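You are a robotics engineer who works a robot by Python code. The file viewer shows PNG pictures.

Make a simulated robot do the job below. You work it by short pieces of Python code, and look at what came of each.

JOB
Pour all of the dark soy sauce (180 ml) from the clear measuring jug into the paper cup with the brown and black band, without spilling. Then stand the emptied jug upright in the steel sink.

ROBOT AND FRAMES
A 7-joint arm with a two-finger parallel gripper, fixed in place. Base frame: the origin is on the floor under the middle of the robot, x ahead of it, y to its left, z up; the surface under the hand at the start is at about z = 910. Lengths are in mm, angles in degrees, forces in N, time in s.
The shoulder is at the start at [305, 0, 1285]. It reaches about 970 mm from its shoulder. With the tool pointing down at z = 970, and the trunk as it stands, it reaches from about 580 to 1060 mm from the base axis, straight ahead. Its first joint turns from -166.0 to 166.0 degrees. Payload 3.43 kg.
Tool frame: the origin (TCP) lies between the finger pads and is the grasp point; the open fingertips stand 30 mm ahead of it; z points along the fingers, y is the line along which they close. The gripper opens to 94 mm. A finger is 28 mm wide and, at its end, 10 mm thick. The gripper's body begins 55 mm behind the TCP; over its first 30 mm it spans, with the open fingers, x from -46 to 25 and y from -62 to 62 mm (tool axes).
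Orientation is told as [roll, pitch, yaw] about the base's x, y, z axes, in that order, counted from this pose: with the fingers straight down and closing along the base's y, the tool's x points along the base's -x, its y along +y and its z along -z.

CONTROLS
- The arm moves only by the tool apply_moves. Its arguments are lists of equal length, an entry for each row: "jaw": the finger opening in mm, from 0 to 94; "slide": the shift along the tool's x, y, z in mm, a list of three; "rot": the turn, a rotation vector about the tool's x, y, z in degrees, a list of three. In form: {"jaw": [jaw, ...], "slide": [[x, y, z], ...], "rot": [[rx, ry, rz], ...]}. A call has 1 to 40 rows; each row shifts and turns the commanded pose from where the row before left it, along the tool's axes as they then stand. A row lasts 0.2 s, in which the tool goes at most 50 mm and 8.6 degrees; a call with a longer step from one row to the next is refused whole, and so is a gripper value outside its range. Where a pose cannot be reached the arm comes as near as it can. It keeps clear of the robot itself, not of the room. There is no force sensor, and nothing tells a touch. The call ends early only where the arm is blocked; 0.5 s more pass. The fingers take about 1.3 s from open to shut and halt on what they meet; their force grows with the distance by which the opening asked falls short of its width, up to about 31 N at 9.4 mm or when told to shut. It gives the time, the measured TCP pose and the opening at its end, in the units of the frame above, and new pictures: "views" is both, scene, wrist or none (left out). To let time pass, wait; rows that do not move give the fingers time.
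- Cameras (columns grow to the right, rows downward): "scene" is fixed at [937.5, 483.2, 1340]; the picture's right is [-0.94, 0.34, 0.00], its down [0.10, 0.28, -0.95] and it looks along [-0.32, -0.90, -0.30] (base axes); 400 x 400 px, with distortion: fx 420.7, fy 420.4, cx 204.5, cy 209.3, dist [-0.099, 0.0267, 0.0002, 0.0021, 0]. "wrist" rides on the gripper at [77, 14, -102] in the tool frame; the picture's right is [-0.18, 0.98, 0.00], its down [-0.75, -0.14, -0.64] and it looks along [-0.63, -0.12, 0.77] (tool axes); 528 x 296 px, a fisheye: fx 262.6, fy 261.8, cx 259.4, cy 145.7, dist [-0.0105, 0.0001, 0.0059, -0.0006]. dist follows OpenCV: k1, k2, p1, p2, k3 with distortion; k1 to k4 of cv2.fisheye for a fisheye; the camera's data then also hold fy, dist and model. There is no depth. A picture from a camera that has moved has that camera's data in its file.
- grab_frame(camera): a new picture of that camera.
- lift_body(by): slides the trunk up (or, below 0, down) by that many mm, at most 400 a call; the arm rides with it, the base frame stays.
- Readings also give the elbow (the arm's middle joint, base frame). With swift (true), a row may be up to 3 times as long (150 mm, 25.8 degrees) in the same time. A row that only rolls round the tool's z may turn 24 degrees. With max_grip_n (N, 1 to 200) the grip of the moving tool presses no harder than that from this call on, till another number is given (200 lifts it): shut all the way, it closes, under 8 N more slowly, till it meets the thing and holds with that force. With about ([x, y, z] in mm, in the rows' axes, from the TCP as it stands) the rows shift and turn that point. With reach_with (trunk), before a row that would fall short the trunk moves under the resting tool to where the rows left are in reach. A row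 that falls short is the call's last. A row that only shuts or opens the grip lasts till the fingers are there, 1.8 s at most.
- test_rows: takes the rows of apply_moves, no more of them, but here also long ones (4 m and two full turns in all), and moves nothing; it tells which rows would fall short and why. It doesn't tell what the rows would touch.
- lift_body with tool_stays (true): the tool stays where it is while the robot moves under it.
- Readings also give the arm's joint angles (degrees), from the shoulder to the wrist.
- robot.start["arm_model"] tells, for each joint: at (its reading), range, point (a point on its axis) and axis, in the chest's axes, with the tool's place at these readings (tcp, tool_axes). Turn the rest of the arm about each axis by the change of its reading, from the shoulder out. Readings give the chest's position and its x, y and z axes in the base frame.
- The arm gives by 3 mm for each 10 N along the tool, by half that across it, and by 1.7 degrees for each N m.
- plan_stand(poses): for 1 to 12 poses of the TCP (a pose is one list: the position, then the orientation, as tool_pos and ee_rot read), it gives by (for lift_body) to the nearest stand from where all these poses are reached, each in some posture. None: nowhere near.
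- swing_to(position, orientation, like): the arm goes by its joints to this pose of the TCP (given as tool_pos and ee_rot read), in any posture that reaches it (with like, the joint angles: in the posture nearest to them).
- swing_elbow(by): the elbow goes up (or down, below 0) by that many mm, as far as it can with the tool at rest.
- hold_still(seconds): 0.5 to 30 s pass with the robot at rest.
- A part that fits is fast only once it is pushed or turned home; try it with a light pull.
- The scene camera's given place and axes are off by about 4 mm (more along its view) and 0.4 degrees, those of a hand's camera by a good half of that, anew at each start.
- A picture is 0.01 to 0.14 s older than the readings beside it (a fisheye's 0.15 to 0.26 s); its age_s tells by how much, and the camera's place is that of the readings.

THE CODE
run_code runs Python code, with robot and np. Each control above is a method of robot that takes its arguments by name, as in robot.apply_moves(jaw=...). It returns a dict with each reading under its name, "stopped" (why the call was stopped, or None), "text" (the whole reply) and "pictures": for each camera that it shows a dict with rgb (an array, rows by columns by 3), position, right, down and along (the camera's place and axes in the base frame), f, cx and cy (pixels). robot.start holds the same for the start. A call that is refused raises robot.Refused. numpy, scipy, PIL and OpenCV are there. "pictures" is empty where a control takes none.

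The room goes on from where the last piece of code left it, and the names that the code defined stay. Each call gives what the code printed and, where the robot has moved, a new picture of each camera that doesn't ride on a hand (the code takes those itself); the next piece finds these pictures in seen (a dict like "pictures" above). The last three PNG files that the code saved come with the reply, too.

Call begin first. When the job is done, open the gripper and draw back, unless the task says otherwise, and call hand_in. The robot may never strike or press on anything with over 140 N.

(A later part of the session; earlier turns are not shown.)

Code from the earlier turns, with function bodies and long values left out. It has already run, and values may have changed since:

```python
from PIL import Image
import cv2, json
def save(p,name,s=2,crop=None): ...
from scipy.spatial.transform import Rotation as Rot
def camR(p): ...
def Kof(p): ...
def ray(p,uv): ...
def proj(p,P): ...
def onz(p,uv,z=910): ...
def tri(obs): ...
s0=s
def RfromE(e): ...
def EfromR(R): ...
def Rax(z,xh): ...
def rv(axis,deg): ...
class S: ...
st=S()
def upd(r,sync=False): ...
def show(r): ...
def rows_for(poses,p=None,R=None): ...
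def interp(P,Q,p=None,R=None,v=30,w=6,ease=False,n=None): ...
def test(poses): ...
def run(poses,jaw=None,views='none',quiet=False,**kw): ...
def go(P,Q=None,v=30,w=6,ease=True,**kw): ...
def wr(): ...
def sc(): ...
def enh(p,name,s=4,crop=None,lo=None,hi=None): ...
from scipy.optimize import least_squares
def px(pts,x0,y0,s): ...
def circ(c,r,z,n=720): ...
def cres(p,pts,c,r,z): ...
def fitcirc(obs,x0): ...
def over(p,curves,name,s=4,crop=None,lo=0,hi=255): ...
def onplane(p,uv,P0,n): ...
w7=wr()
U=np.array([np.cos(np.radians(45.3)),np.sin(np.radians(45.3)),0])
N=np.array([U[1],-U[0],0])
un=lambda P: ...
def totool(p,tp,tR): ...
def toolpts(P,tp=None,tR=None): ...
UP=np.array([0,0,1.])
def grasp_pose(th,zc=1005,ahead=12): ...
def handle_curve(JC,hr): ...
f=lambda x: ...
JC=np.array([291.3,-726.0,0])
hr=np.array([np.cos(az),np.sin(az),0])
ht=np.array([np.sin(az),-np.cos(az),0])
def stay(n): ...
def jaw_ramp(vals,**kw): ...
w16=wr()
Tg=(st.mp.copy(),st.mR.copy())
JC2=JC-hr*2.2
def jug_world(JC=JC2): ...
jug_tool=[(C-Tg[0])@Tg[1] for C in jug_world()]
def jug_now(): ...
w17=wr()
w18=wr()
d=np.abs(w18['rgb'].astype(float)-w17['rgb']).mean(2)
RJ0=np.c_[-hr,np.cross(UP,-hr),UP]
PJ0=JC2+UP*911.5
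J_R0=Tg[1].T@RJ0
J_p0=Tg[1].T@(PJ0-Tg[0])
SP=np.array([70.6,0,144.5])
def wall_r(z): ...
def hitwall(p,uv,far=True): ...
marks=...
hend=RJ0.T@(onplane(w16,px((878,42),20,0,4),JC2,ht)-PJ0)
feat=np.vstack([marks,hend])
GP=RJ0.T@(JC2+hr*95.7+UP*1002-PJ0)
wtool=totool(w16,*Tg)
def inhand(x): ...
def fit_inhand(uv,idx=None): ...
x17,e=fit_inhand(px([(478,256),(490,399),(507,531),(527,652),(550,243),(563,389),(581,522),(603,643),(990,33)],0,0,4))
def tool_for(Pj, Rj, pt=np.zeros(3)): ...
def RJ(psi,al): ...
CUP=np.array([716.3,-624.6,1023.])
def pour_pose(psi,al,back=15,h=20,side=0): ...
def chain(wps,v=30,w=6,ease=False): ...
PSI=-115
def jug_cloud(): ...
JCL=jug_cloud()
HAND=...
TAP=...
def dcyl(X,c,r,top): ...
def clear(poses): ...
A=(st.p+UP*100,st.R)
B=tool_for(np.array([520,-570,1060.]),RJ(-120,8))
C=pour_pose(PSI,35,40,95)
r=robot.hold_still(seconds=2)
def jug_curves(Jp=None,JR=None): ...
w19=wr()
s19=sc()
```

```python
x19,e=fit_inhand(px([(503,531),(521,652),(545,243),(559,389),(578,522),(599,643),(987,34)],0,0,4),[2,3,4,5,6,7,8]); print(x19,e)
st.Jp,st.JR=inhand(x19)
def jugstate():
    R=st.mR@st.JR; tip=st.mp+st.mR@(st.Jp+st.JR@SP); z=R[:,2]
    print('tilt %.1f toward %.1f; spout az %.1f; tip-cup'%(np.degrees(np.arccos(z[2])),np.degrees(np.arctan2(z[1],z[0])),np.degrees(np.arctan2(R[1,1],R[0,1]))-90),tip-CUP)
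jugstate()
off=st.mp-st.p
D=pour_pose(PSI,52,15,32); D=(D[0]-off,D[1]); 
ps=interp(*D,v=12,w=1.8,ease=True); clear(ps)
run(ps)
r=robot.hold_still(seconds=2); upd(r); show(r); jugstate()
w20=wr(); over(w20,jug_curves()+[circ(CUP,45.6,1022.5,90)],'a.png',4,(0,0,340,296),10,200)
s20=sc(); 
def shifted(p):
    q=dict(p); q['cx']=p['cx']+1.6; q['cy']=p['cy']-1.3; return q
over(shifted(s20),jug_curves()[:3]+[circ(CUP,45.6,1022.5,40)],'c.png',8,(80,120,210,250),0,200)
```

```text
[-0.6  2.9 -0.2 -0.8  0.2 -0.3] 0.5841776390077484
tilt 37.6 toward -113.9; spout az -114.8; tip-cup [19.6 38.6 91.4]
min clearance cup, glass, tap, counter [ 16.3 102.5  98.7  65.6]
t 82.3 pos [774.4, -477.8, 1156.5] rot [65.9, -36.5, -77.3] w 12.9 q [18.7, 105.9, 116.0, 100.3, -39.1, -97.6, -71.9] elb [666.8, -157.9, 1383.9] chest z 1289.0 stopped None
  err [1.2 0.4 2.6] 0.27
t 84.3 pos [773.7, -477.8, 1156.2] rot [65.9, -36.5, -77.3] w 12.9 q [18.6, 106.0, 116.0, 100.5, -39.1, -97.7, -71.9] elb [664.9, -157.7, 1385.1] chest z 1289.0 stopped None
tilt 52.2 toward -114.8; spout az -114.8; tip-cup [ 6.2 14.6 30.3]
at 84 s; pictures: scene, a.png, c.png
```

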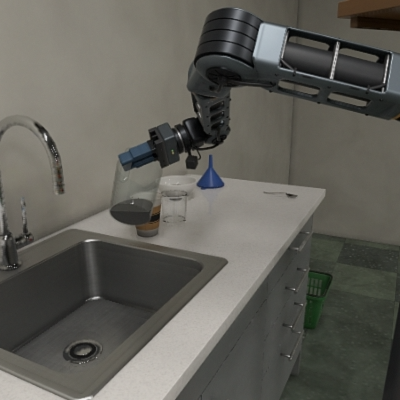

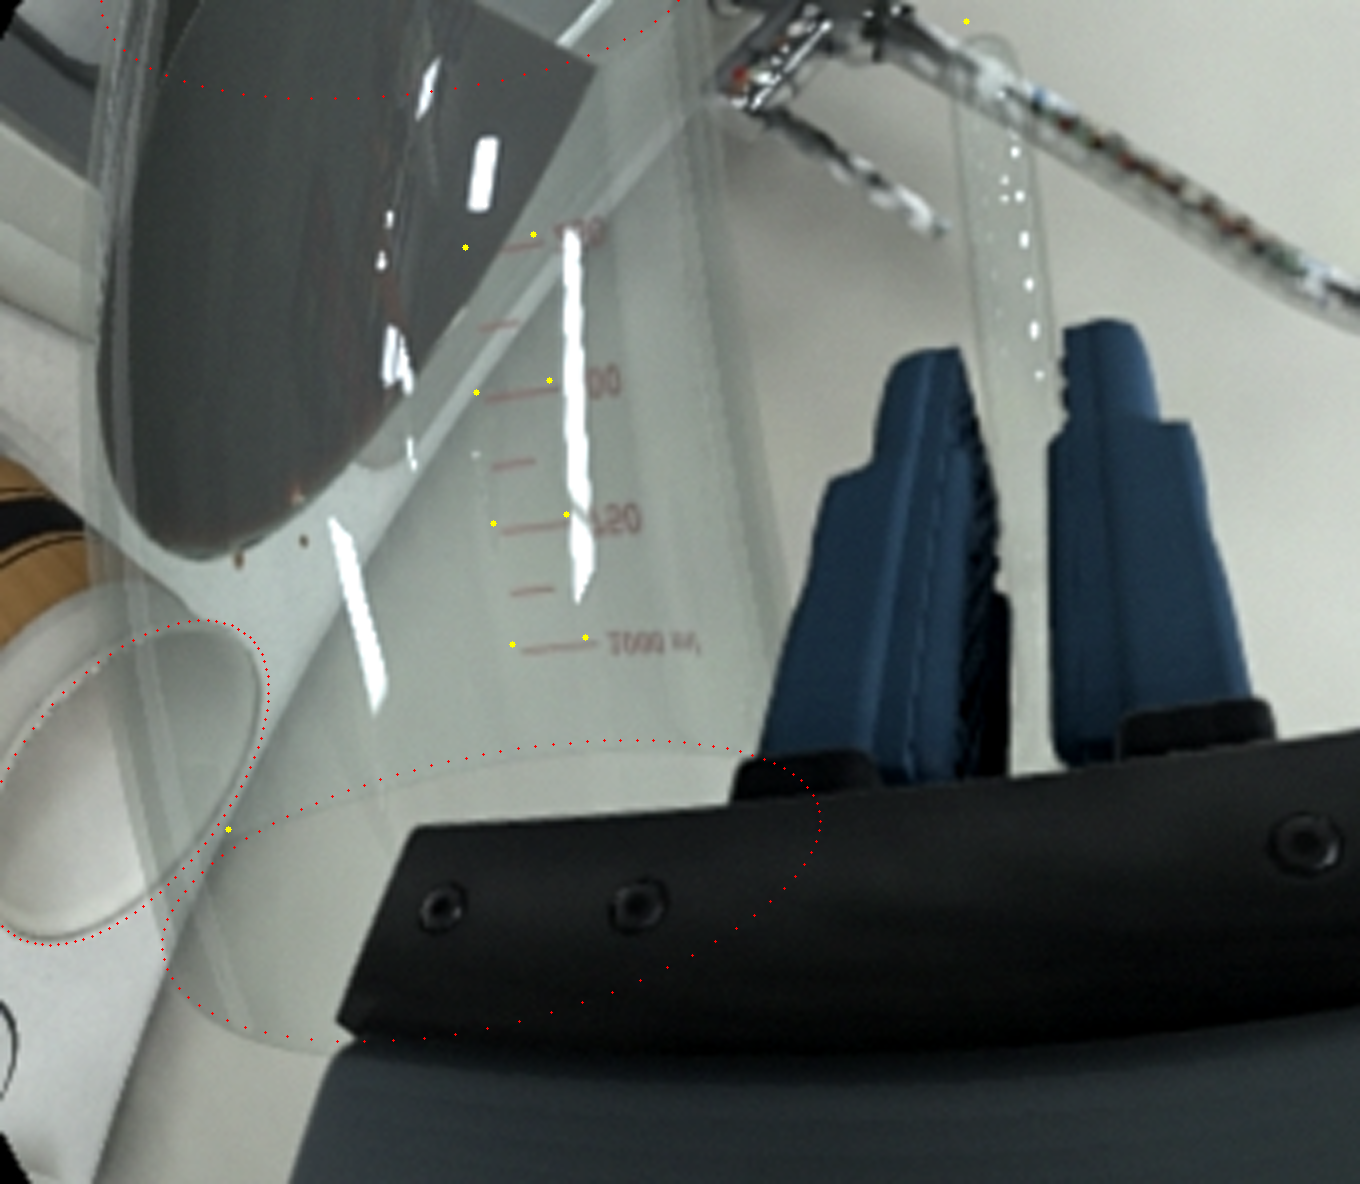

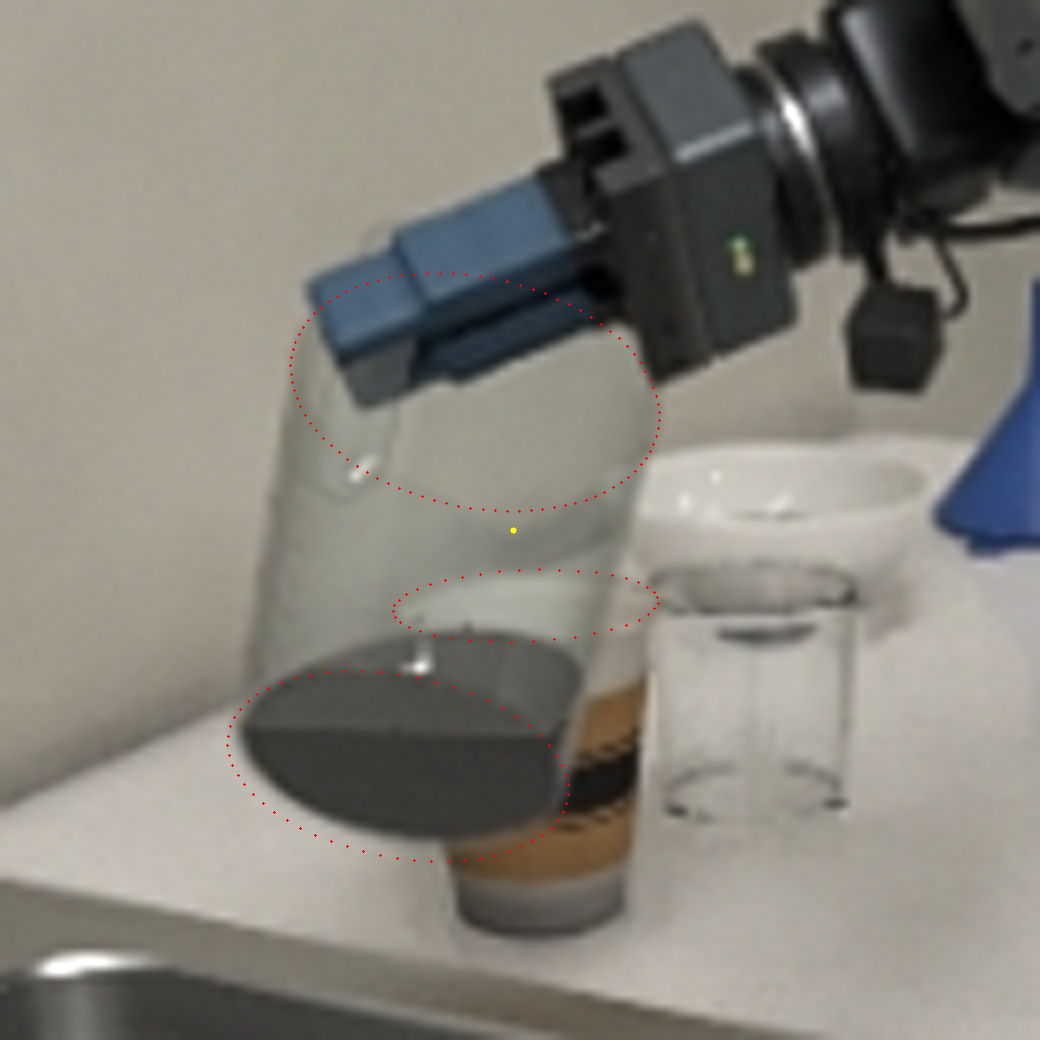

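```python
off=st.mp-st.p
def pp(a,back=13,h=20):
    P,Q=pour_pose(PSI,a,back,h); return P-off,Q
ps=interp(*pp(61),v=6,w=1.2,ease=True); clear(ps)
run(ps)
r=robot.hold_still(seconds=1.5); upd(r); show(r); jugstate()
w21=wr(); over(w21,jug_curves()+[circ(CUP,45.6,1022.5,90)],'a.png',4,(0,0,260,296),10,200)
rest=[pp(a) for a in np.arange(63,122,2.)]; clear(rest); test(rest)
```

```text
min clearance cup, glass, tap, counter [ 11.5  96.4 126.4  65.7]
t 86.8 pos [767.4, -496.5, 1165.6] rot [72.1, -29.3, -80.6] w 12.9 q [23.7, 106.4, 118.3, 96.2, -40.0, -100.9, -64.9] elb [648.8, -192.2, 1388.3] chest z 1289.0 stopped None
  err [1.8 0.5 1.5] 0.29
t 88.3 pos [767.5, -496.4, 1165.6] rot [72.0, -29.3, -80.6] w 12.9 q [23.6, 106.4, 118.3, 96.3, -40.0, -100.8, -64.9] elb [649.5, -187.0, 1386.2] chest z 1289.0 stopped None
tilt 61.0 toward -114.7; spout az -114.8; tip-cup [ 7.3 11.9 19.1]
min clearance cup, glass, tap, counter [ 12.8  86.9 136.1  80.3]
every row is in reach
at 88 s; pictures: scene, a.png
```

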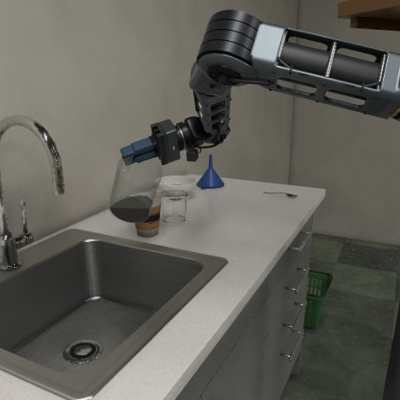

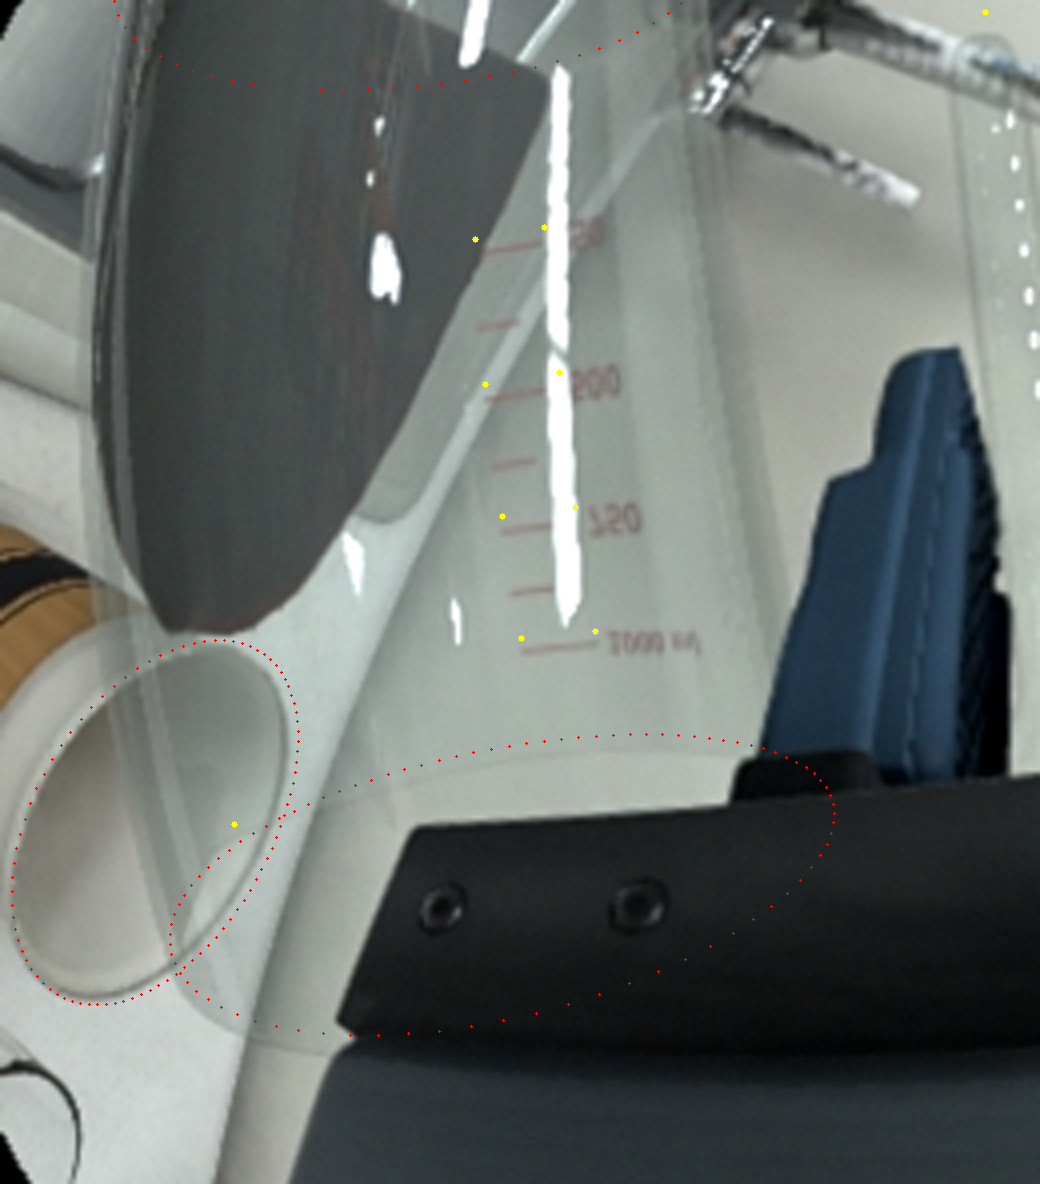

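```python
q=totool(w21,st.mp,st.mR); print(q['position']-wtool['position'],np.degrees(Rot.from_matrix(camR(q).T@camR(wtool)).as_rotvec()))
p1=[pp(a) for a in np.linspace(61,83,41)[1:]]
r=run(p1,views='both'); jugstate(); w22=r['pictures']['wrist']; s22=r['pictures']['scene']
p2=[pp(a,12,20) for a in np.r_[np.linspace(83,95,17)[1:],np.linspace(95,112,13)[1:]]]
r=run(p2,views='both'); jugstate(); w23=r['pictures']['wrist']
r=robot.hold_still(seconds=4); upd(r)
w24=wr(); s24=sc()
over(w22,[],'a.png',4,(0,0,260,296),10,200)
over(w24,[],'b.png',4,(0,0,260,296),10,200)
Image.fromarray(np.hstack([over(s22,[],None,5,(80,120,210,260),0,200),over(s24,[],None,5,(80,120,210,260),0,200)])).save('c.png')
```

```text
[-3.  -0.4 -1.5] [-0.  -0.   0.1]
t 96.7 pos [742.4, -546.7, 1202.9] rot [84.4, -10.6, -84.9] w 12.7 q [35.5, 108.5, 125.2, 86.1, -41.5, -106.1, -45.7] elb [606.9, -252.6, 1400.3] chest z 1290.5 stopped None
  err [0.1 0.4 1.3] 0.24
tilt 83.0 toward -114.8; spout az -114.8; tip-cup [ 5.5 11.7 19. ]
t 102.8 pos [706.6, -626.9, 1215.1] rot [99.0, 14.5, -84.2] w 12.6 q [50.3, 103.3, 133.8, 67.5, -34.7, -108.1, -16.6] elb [538.9, -326.6, 1360.1] chest z 1290.8 stopped None
  err [ 1.4 -0.4  0.4] 0.43
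tilt 112.0 toward -114.5; spout az -114.6; tip-cup [ 6.4  9.9 18.1]
at 107 s; pictures: scene, a.png, b.png, c.png
```

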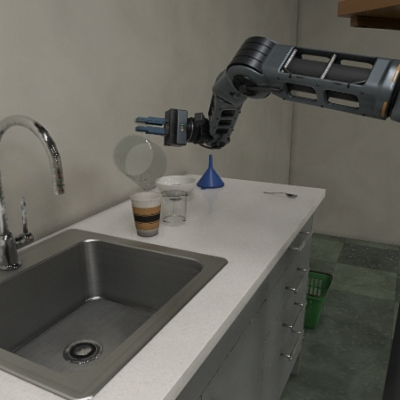

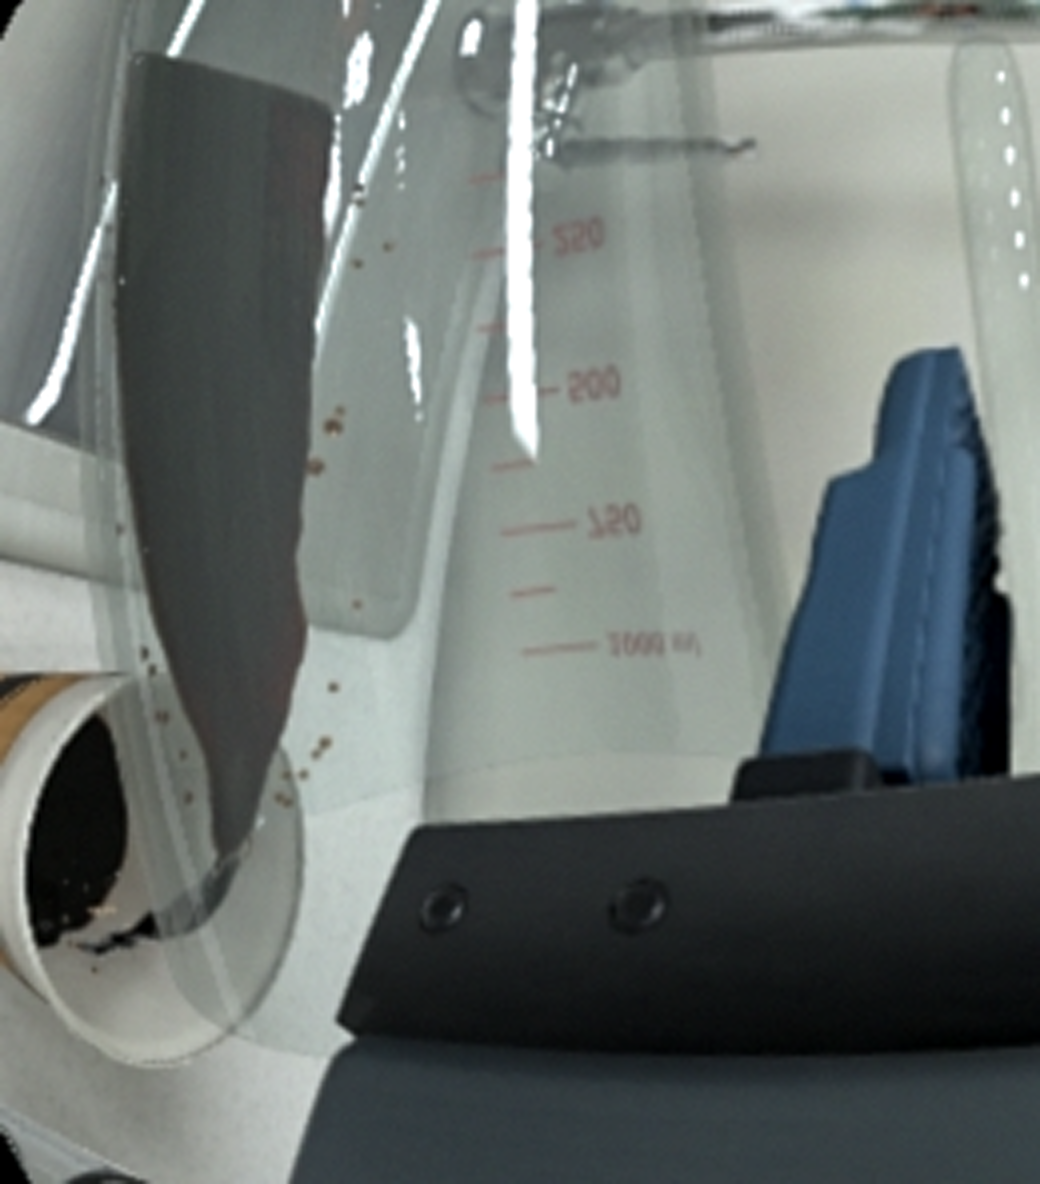

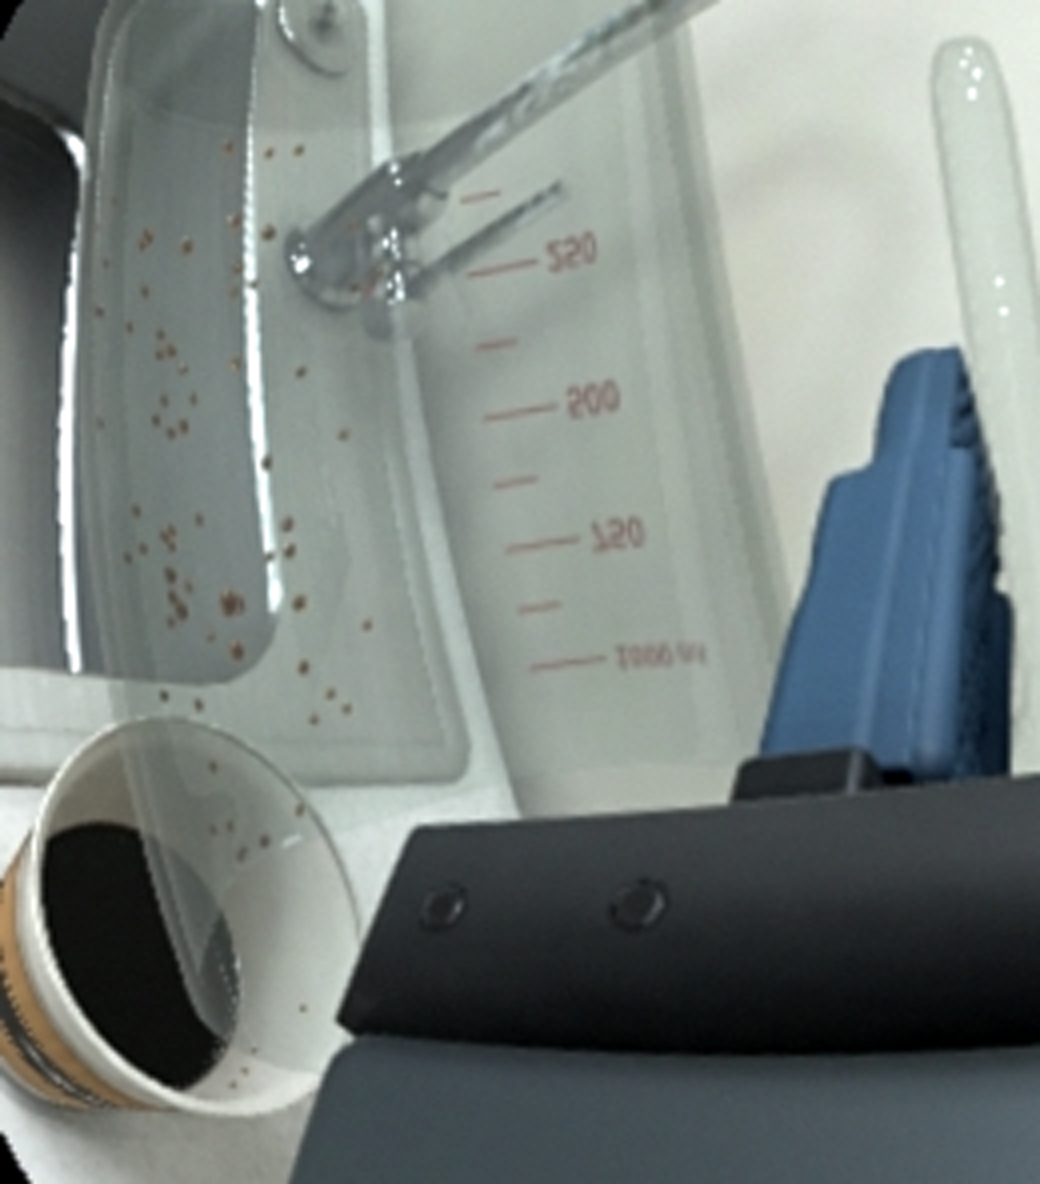

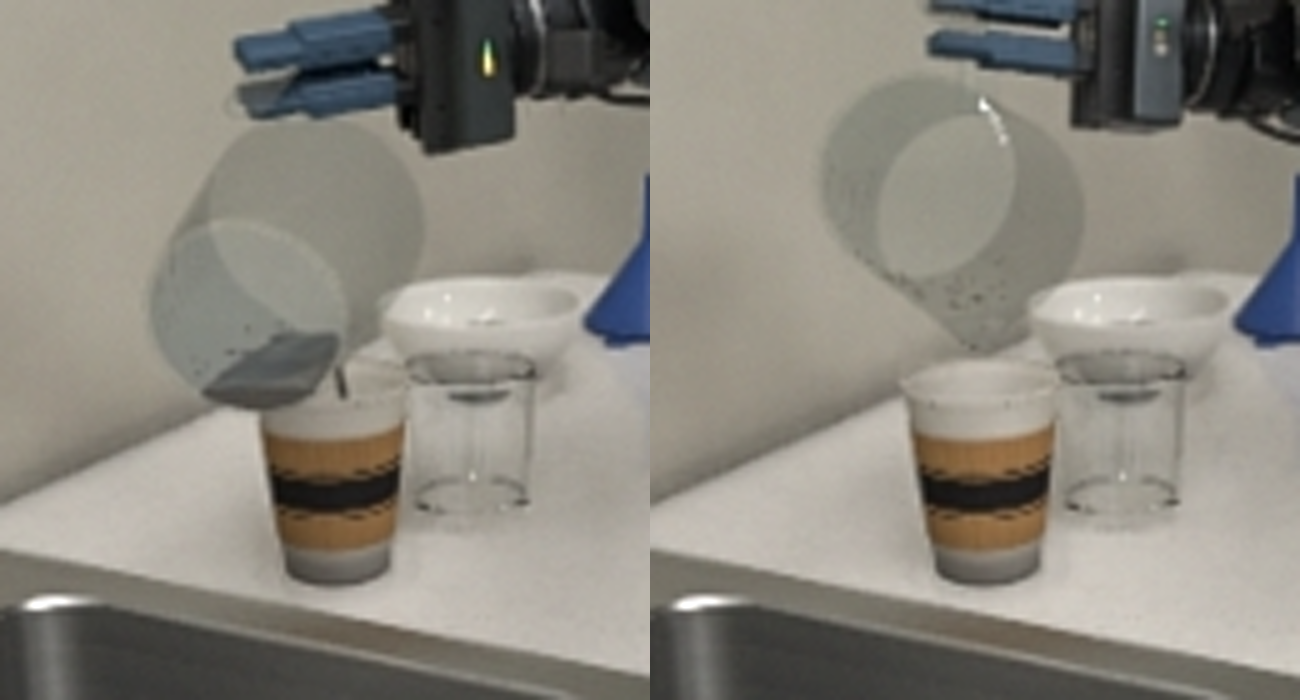

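```python
ps=[pp(a,12,21) for a in np.linspace(112,120,7)[1:]]; r=test(ps)
if 'every row' in r['text']: run(ps)
r=robot.hold_still(seconds=6); upd(r); show(r)
w25=wr(); over(w25,[],'a.png',4,(0,0,260,296),10,200)
ps=[pp(a,12,np.interp(a,[60,90,120],[40,27,21])) for a in np.linspace(120,60,25)[1:]]; clear(ps)
run(ps)
ps=interp(*pour_pose(PSI,30,40,120),v=16,w=3,ease=True); clear(ps); run(ps)
r=robot.hold_still(seconds=1); upd(r); show(r)
w26=wr(); over(w26,jug_curves()+[circ(CUP,45.6,1022.5,90)],'b.png',4,(0,0,340,296),10,200)
```

```text
every row is in reach
t 108.4 pos [695.1, -648.9, 1212.3] rot [103.4, 21.5, -82.7] w 12.6 q [53.1, 100.2, 133.9, 61.9, -29.9, -107.8, -7.1] elb [522.2, -340.0, 1337.7] chest z 1289.6 stopped None
  err [ 0.  -0.6  0.8] 0.53
t 114.4 pos [694.9, -649.0, 1212.4] rot [103.4, 21.5, -82.7] w 12.6 q [53.2, 100.3, 133.9, 61.9, -29.9, -107.8, -7.1] elb [522.2, -340.0, 1337.7] chest z 1289.6 stopped None
min clearance cup, glass, tap, counter [ 18.2  88.6 133.7  93.1]
t 119.5 pos [767.0, -495.8, 1185.6] rot [71.7, -30.0, -80.2] w 12.6 q [19.6, 100.9, 107.7, 97.0, -32.5, -106.4, -56.6] elb [667.7, -167.4, 1348.9] chest z 1285.6 stopped None
  err [0.9 0.2 3.7] 0.58
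min clearance cup, glass, tap, counter [ 28.7 105.3 100.4  93.1]
t 122.9 pos [796.6, -427.8, 1185.7] rot [44.2, -52.4, -61.6] w 12.6 q [1.4, 95.1, 95.8, 110.3, -30.1, -96.1, -72.8] elb [708.9, -51.3, 1323.9] chest z 1287.1 stopped None
  err [-0.3  2.8  0.8] 0.57
t 123.9 pos [796.2, -428.0, 1186.0] rot [44.1, -52.1, -61.7] w 12.6 q [1.4, 95.2, 95.8, 110.3, -30.1, -96.1, -72.7] elb [702.1, -47.6, 1320.7] chest z 1287.1 stopped None
at 124 s; pictures: scene, a.png, b.png
```

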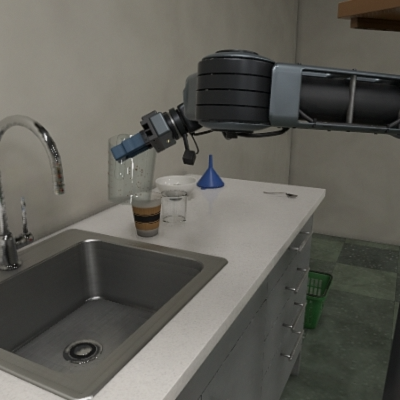

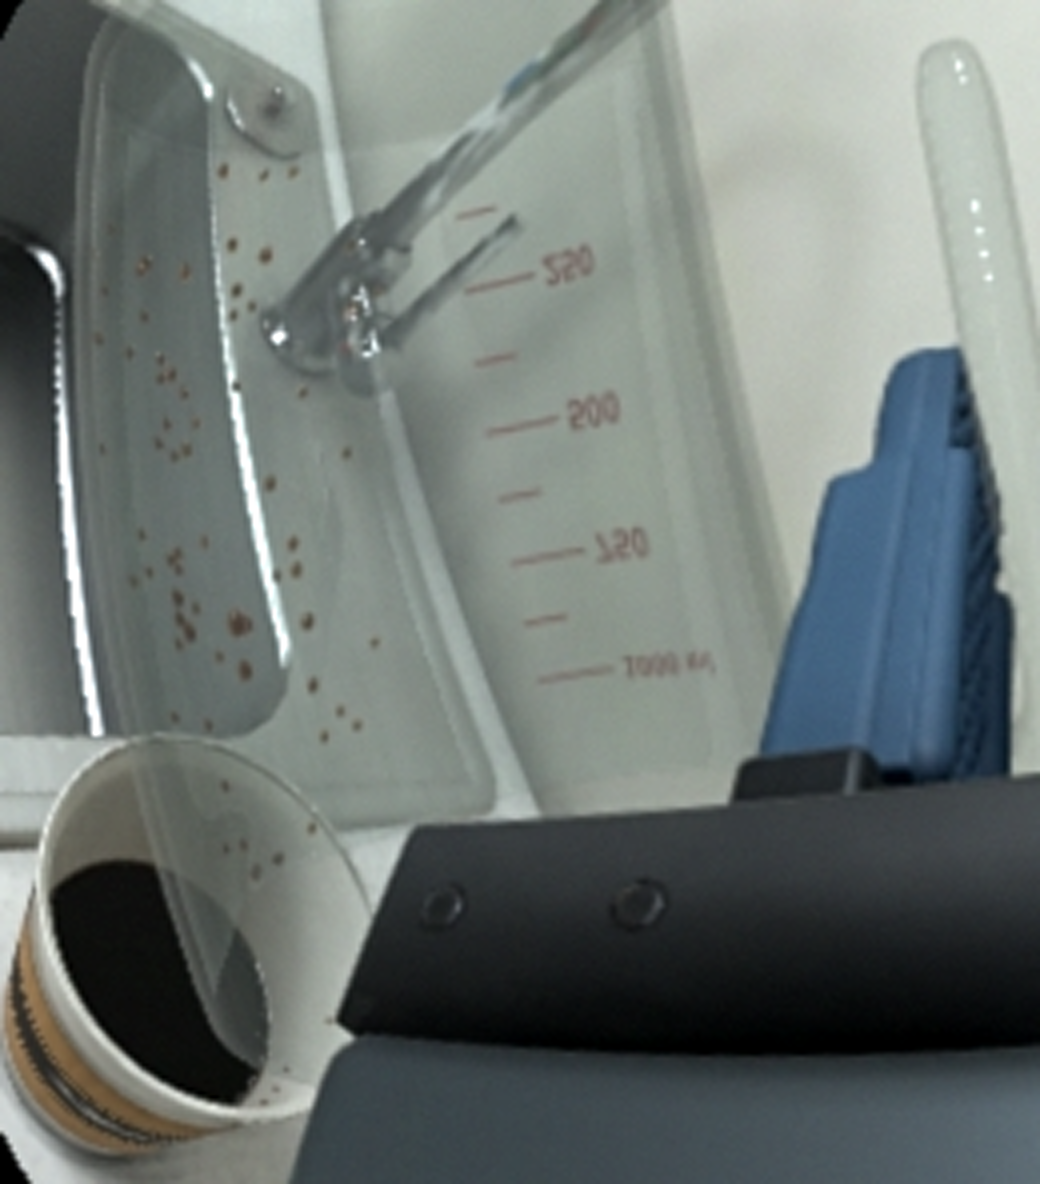

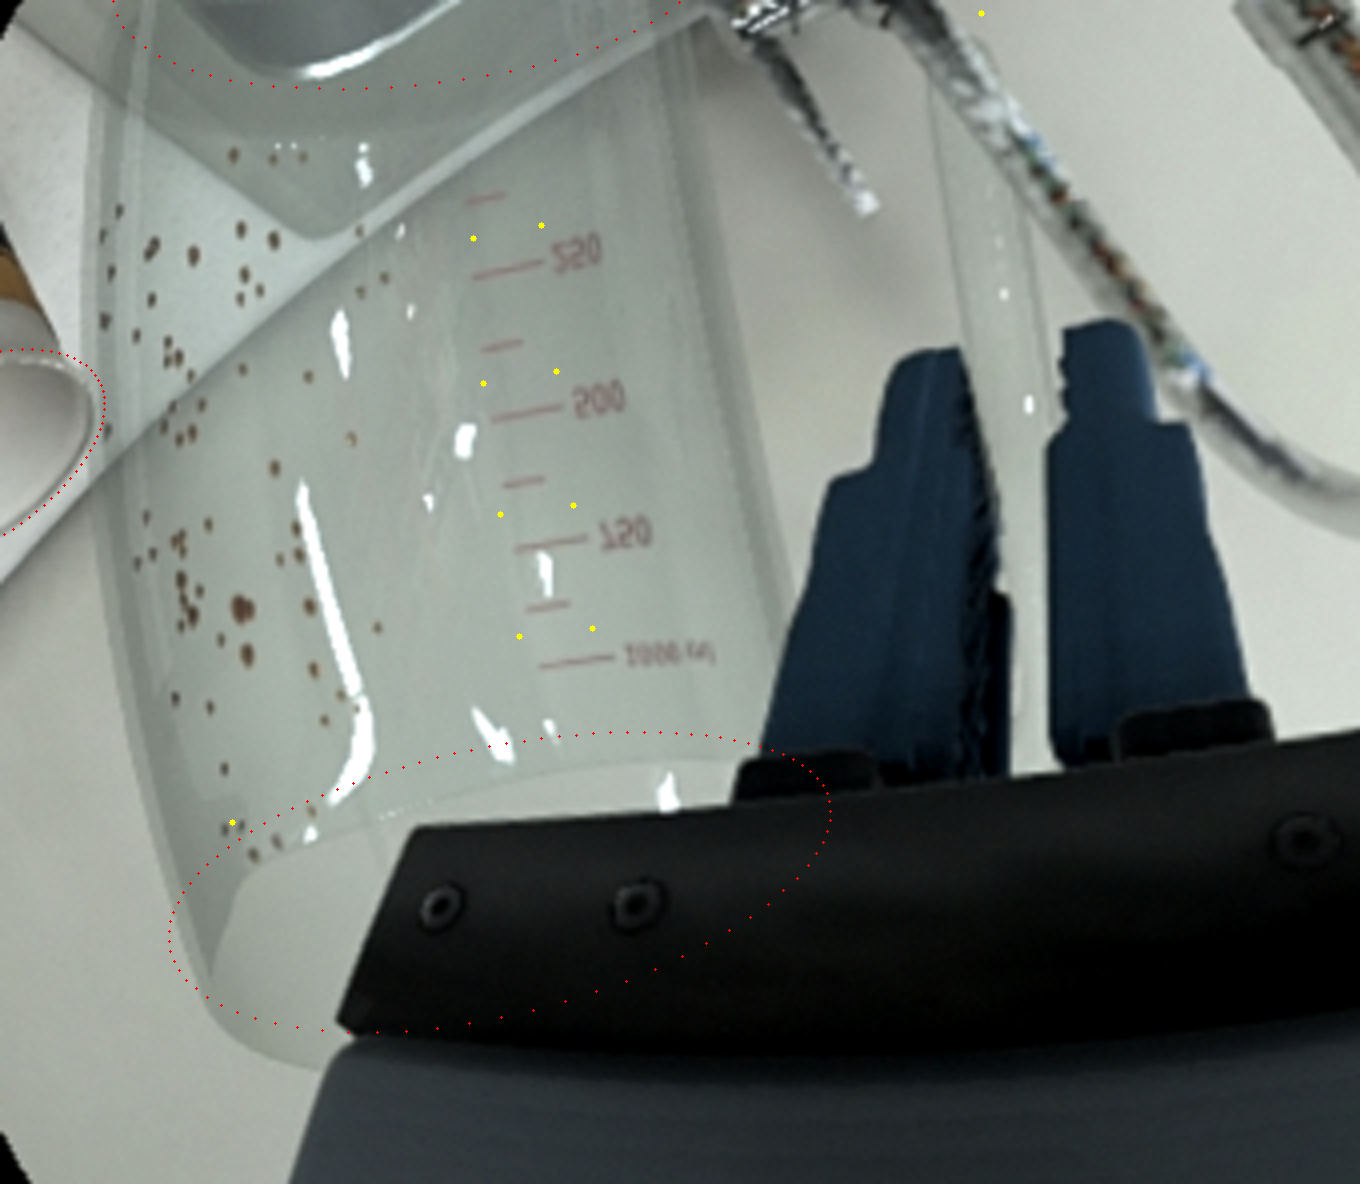

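```python
x26,e=fit_inhand(px([(472,276),(492,420),(515,551),(540,667),(543,262),(563,407),(587,538),(614,657)],0,0,4),list(range(8))); print(x26,e)
st.Jp,st.JR=inhand(x26); jugstate()
def W(u,n,z): return U*u+N*n+UP*z
W1=tool_for(W(250,810,1040),RJ(-105,0))
W2=tool_for(W(400,770,1010),RJ(-65,0))
W3=tool_for(W(515,790,980),RJ(-45,0))
W4=tool_for(W(515,870,950),RJ(-45,0))
W5=tool_for(W(515,870,744),RJ(-45,0))
for wp in (W1,W2,W3,W4,W5): print(un(wp[0]),un(wp[0]-205*wp[1][:,2]),un(wp[0]+wp[1]@[90,14,-115]))
o=clear(chain([W1,W2,W3,W4],v=15,w=3)); print(o[::4])
test(chain([W1,W2,W3,W4,W5],v=40,w=8))
print(tri([(s0,(282/3,895/3)),(w7,(724/2,50/2))]), un(tri([(s0,(282/3,895/3)),(w7,(724/2,50/2))])[0]))
```

```text
[-1.8  0.4  1.  -0.2  0.1  0.3] 0.6108025210446044
tilt 27.9 toward -112.1; spout az -113.0; tip-cup [ 20.4  34.8 127.7]
[ 331.  754. 1135.] [ 248.  593. 1232.] [ 273.  621. 1110.]
[ 426.  675. 1105.] [ 259.  606. 1202.] [ 296.  611. 1080.]
[ 507.  692. 1075.] [ 326.  684. 1172.] [ 363.  676. 1050.]
[ 507.  772. 1045.] [ 326.  764. 1142.] [ 363.  756. 1020.]
[507. 772. 839.] [326. 764. 936.] [363. 756. 814.]
min clearance cup, glass, tap, counter [ 73.8 183.9  66.3  38. ]
[[ 73.8 183.9  99.9 118.8]
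 [ 99.3 206.8 107.6 120. ]
 [130.6 232.4 118.1 125.9]
 [165.9 268.   99.2 121.6]
 [205.9 309.8  82.8 113. ]
 [250.2 355.3  80.4 104.4]
 [298.4 392.4  78.4  93.7]
 [304.  375.7  98.9  76.6]
 [271.6 358.2  95.7  58. ]
 [231.7 329.2  66.3  38. ]]
every row is in reach
(array([ 883.3, -594. ,  753.3]), [array([-2.1, -0.8]), array([-2.6, -1.8])]) [ 199. 1046.  753.]
at 124 s; pictures: scene
```

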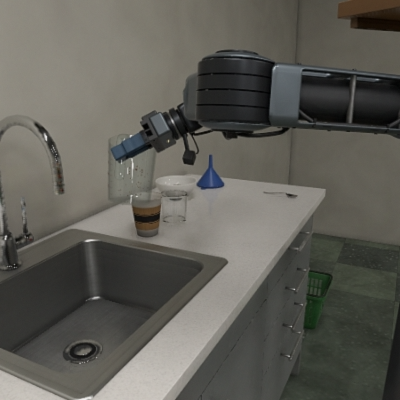

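```python
W3=tool_for(W(512,790,980),RJ(-42,0))
W4=tool_for(W(512,878,950),RJ(-40,0))
W5=tool_for(W(512,878,744),RJ(-40,0))
clear(chain([W1,W2,W3,W4],v=15,w=3)); r=test(chain([W1,W2,W3,W4,W5],v=40,w=8)); assert 'every row' in r['text']
for wp in (W1,W2,W3):
    run(interp(*wp,v=22,w=4,ease=True)); print('   elbow un',un(np.array(st.last['elbow'])))
w27=wr(); save(w27,'w.png',2)
```

```text
min clearance cup, glass, tap, counter [ 73.8 183.9  60.2  38. ]
every row is in reach
t 127.4 pos [765.8, -293.2, 1135.9] rot [-4.6, -61.8, -11.3] w 12.6 q [-20.5, 82.5, 94.8, 132.8, -19.3, -96.1, -93.9] elb [693.4, 101.5, 1227.4] chest z 1285.0 stopped None
  err [-2.6  1.8  0.7] 0.68
   elbow un [ 560.  421. 1227.]
t 130.9 pos [775.5, -171.3, 1107.9] rot [-5.1, -61.9, 28.9] w 12.6 q [-16.3, 99.7, 110.4, 129.5, -41.8, -114.3, -137.3] elb [698.3, 77.1, 1341.7] chest z 1285.7 stopped None
  err [-3.7  0.9  2.7] 0.39
   elbow un [ 546.  442. 1342.]
t 133.4 pos [837.9, -131.8, 1078.5] rot [-5.9, -61.7, 52.5] w 12.6 q [-12.3, 101.5, 117.6, 111.1, -55.1, -111.4, -147.6] elb [703.4, 51.9, 1355.2] chest z 1290.2 stopped None
  err [-5.   0.9  3.3] 0.35
   elbow un [ 532.  463. 1355.]
at 133 s; pictures: scene, w.png
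```

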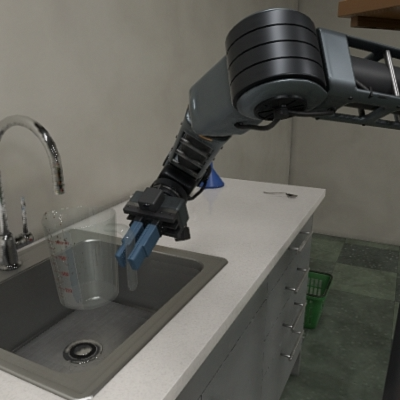

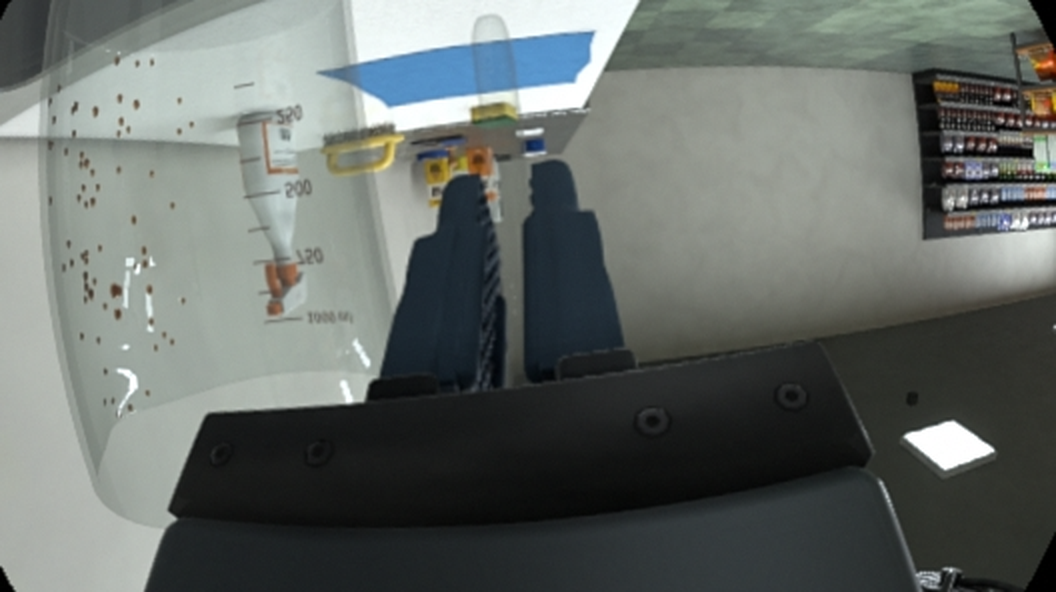

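```python
def jugbase():
    R=st.mR@st.JR; z=R[:,2]; print('   jug bottom unz',np.round([(b:=st.mp+st.mR@st.Jp)@U,b@N,b[2]],1),'axis',np.round(np.degrees([z@U,z@N]),1),'wrist',un(st.mp-205*st.mR[:,2]),'elbow',un(np.array(st.last['elbow'])))
def place(z,v=15,u=512,n=878):
    off=st.mp-st.p; P,Q=tool_for(W(u,n,z),RJ(-40,0)); run(interp(P-off,Q,v=v,w=3,ease=True)); jugbase()
place(950); place(870)
s28=sc()
place(795)
w29=wr(); s29=sc()
over(w29,jug_curves(),'a.png',2,None,0,220)
over(shifted(s29),jug_curves()[:3],'c.png',4,(0,130,260,400),0,180)
```

```text
t 135.9 pos [907.3, -196.0, 1043.4] rot [-5.6, -61.7, 54.3] w 12.6 q [-1.7, 95.5, 119.4, 88.4, -53.5, -106.3, -139.9] elb [706.6, -20.8, 1308.5] chest z 1291.9 stopped None
  err [-1.1  2.3  1.5] 0.32
   jug bottom unz [516.2 879.9 948.4] axis [ 0.  -0.1] wrist [ 318.  791. 1140.] elbow [ 482.  517. 1308.]
t 138.0 pos [901.7, -198.8, 967.1] rot [-5.5, -61.7, 54.2] w 12.6 q [0.7, 89.5, 123.2, 83.9, -50.7, -103.5, -143.0] elb [706.7, -34.7, 1257.2] chest z 1283.7 stopped None
  err [-2.7  0.9  3.4] 0.29
   jug bottom unz [510.3 877.8 872. ] axis [ 0.  -0.1] wrist [ 312.  789. 1064.] elbow [ 472.  527. 1257.]
t 140.4 pos [903.9, -194.3, 888.5] rot [-5.6, -61.7, 54.3] w 12.6 q [3.4, 81.9, 126.8, 75.3, -47.0, -98.7, -144.5] elb [700.3, -56.2, 1207.4] chest z 1284.5 stopped None
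  err [-2.2  4.   1.7] 0.32
   jug bottom unz [515.  876.3 793.5] axis [ 0.  -0.1] wrist [317. 788. 985.] elbow [ 453.  537. 1207.]
at 140 s; pictures: scene, a.png, c.png
```

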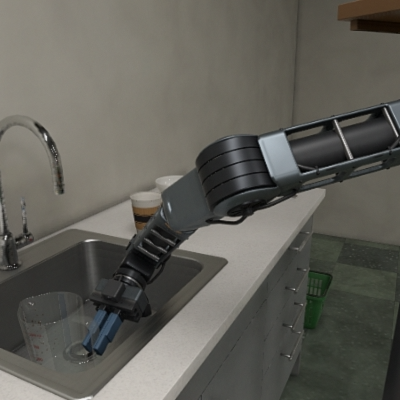

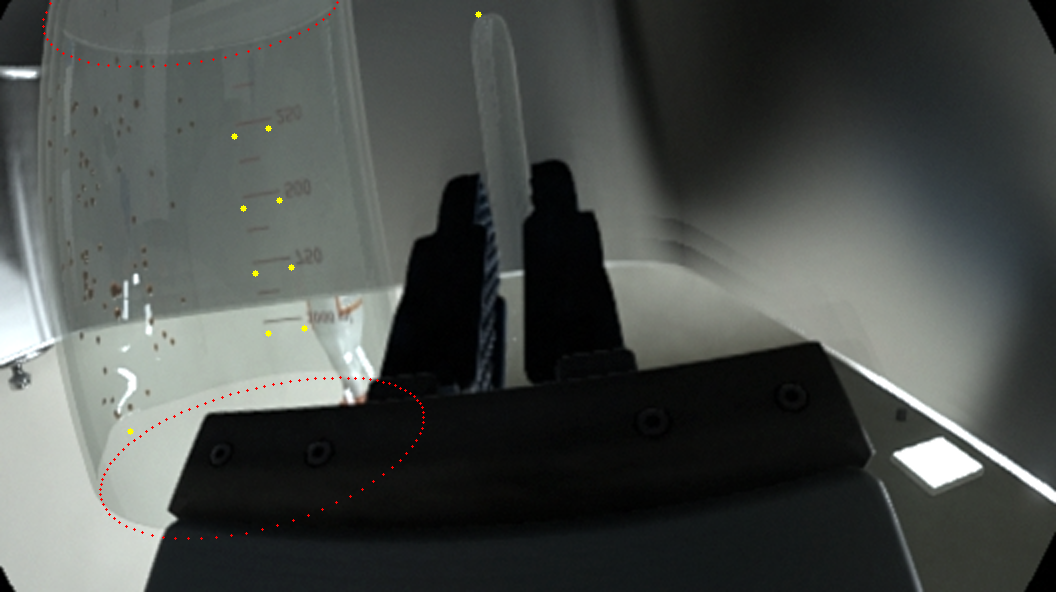

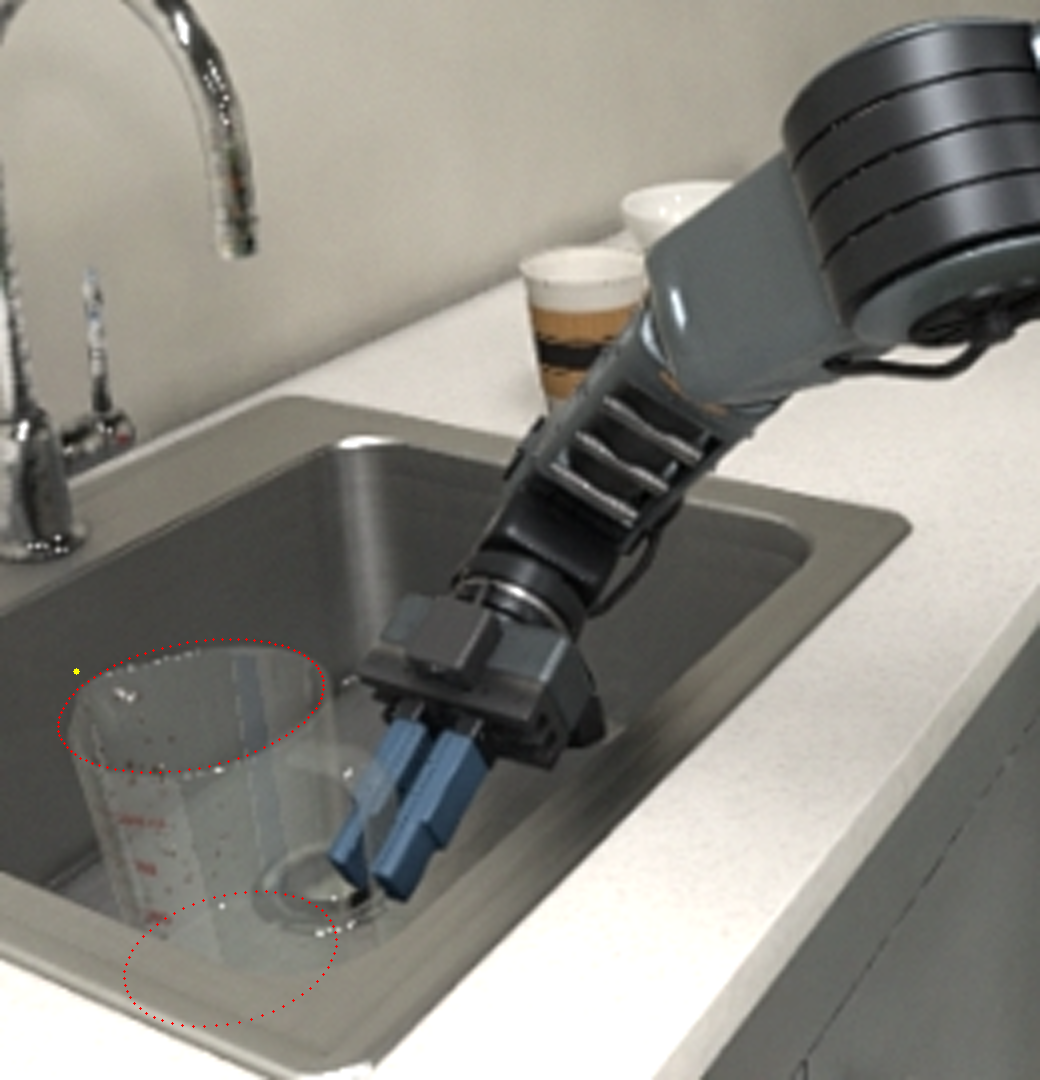

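```python
x29,e=fit_inhand(px([(237,125),(243,197),(252,262),(263,322),(271,119),(279,192),(290,258),(301,319),(491,14)],0,0,2)); print(x29,e)
st.Jp,st.JR=inhand(x29); jugbase()
def red(p):
    a=p['rgb'].astype(np.float32); g=(a[...,0]+4)/(a[...,1]+4); g=cv2.GaussianBlur(g,(0,0),0.7); return g-cv2.GaussianBlur(g,(0,0),4)
def track(p,ref,box):
    T=red(ref)[box[1]:box[3],box[0]:box[2]]; m=12; I=red(p)[box[1]-m:box[3]+m,box[0]-m:box[2]+m]
    c=cv2.matchTemplate(I,T,cv2.TM_CCOEFF_NORMED); j,i=np.unravel_index(c.argmax(),c.shape)
    sub=lambda a,b,d:0.5*(a-d)/(a-2*b+d)
    try: return np.array([i-m+sub(*c[j,i-1:i+2]),j-m+sub(*c[j-1:j+2,i]),c.max()*10])
    except Exception: return np.array([i-m,j-m,0.])
place(765,v=8,u=508); ref=wr()
for z in (757,753,750,747,744,741):
    place(z,v=4,u=508); p=wr(); t=track(p,ref,(112,48,165,110)); print('   z',z,'marks shift',t,track(p,ref,(28,40,100,170)))
    if t[1]>1.2: break
w30=p; over(w30,jug_curves(),'a.png',2,None,0,200)
```

```text
[-2.   2.6  0.2 -0.7  0.2 -0.5] 0.5169004291996941
   jug bottom unz [513.1 872.4 789.2] axis [0.4 2. ] wrist [317. 788. 985.] elbow [ 453.  537. 1207.]
t 141.9 pos [901.0, -202.8, 862.9] rot [-10.0, -61.6, 59.3] w 12.6 q [5.2, 78.3, 126.5, 70.7, -45.1, -97.9, -146.5] elb [692.9, -66.0, 1178.5] chest z 1284.5 stopped None
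  err [-2.1  1.9  3.6] 0.6
   jug bottom unz [507.4 879.6 767.1] axis [ 0.1 -0.1] wrist [309. 792. 959.] elbow [ 440.  539. 1178.]
t 143.1 pos [901.9, -199.4, 850.9] rot [-10.0, -61.6, 59.3] w 12.6 q [5.5, 77.0, 126.6, 69.2, -44.4, -97.1, -146.4] elb [687.9, -68.8, 1173.3] chest z 1284.5 stopped None
  err [-1.1  3.2  1.6] 0.6
   jug bottom unz [510.5 877.8 755.1] axis [ 0.1 -0.1] wrist [312. 790. 947.] elbow [ 435.  537. 1173.]
   z 757 marks shift [ 0.1 -0.1  8. ] [0.1 0.1 7.9]
t 144.0 pos [899.8, -201.2, 850.0] rot [-10.0, -61.6, 59.3] w 12.6 q [5.5, 76.9, 126.6, 69.3, -44.2, -97.2, -146.6] elb [686.9, -65.2, 1172.2] chest z 1284.5 stopped None
  err [-2.2  2.6  2.6] 0.6
   jug bottom unz [507.7 877.6 754.2] axis [ 0.1 -0.1] wrist [309. 790. 946.] elbow [ 437.  534. 1172.]
   z 753 marks shift [0.1 0.  7.9] [0.1 0.9 8. ]
t 144.6 pos [900.1, -199.4, 846.4] rot [-10.0, -61.6, 59.3] w 12.6 q [5.6, 76.5, 126.6, 68.7, -44.1, -97.0, -146.5] elb [686.4, -69.0, 1168.9] chest z 1284.4 stopped None
  err [-3.   3.9  3. ] 0.6
   jug bottom unz [509.2 876.5 750.6] axis [ 0.1 -0.1] wrist [310. 788. 942.] elbow [ 434.  536. 1169.]
   z 750 marks shift [-0.1 -0.   7.9] [ 0. -1.  8.]
t 145.5 pos [902.2, -202.6, 843.1] rot [-9.9, -61.6, 59.2] w 12.6 q [6.5, 76.4, 127.6, 67.5, -44.9, -96.1, -146.8] elb [683.8, -73.3, 1167.2] chest z 1284.7 stopped None
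  err [-1.7  2.   3.2] 0.58
   jug bottom unz [508.4 880.2 747.2] axis [ 0.1 -0. ] wrist [310. 792. 939.] elbow [ 429.  538. 1167.]
   z 747 marks shift [-0.  -0.2  7.4] [0.4 1.1 7.8]
t 146.2 pos [900.8, -200.2, 838.7] rot [-10.0, -61.6, 59.3] w 12.6 q [6.3, 76.1, 127.7, 67.5, -44.6, -96.0, -147.0] elb [687.3, -71.8, 1164.5] chest z 1284.6 stopped None
  err [-1.8  2.4  1.9] 0.6
   jug bottom unz [509.1 877.6 742.9] axis [ 0.1 -0.1] wrist [310. 790. 935.] elbow [ 432.  539. 1164.]
   z 744 marks shift [-0.1 -0.2  8.1] [ 0.1 -0.6  7.6]
t 147.2 pos [900.4, -201.4, 837.0] rot [-10.0, -61.6, 59.3] w 12.6 q [5.4, 74.4, 124.9, 67.1, -41.6, -97.3, -145.4] elb [682.6, -70.9, 1153.5] chest z 1283.8 stopped None
  err [-2.3  1.7  1.9] 0.6
   jug bottom unz [508.  878.1 741.2] axis [ 0.1 -0.1] wrist [309. 790. 933.] elbow [ 430.  535. 1154.]
   z 741 marks shift [-0.1 -0.1  7.8] [-0.1  0.1  7.7]
at 147 s; pictures: scene, a.png
```

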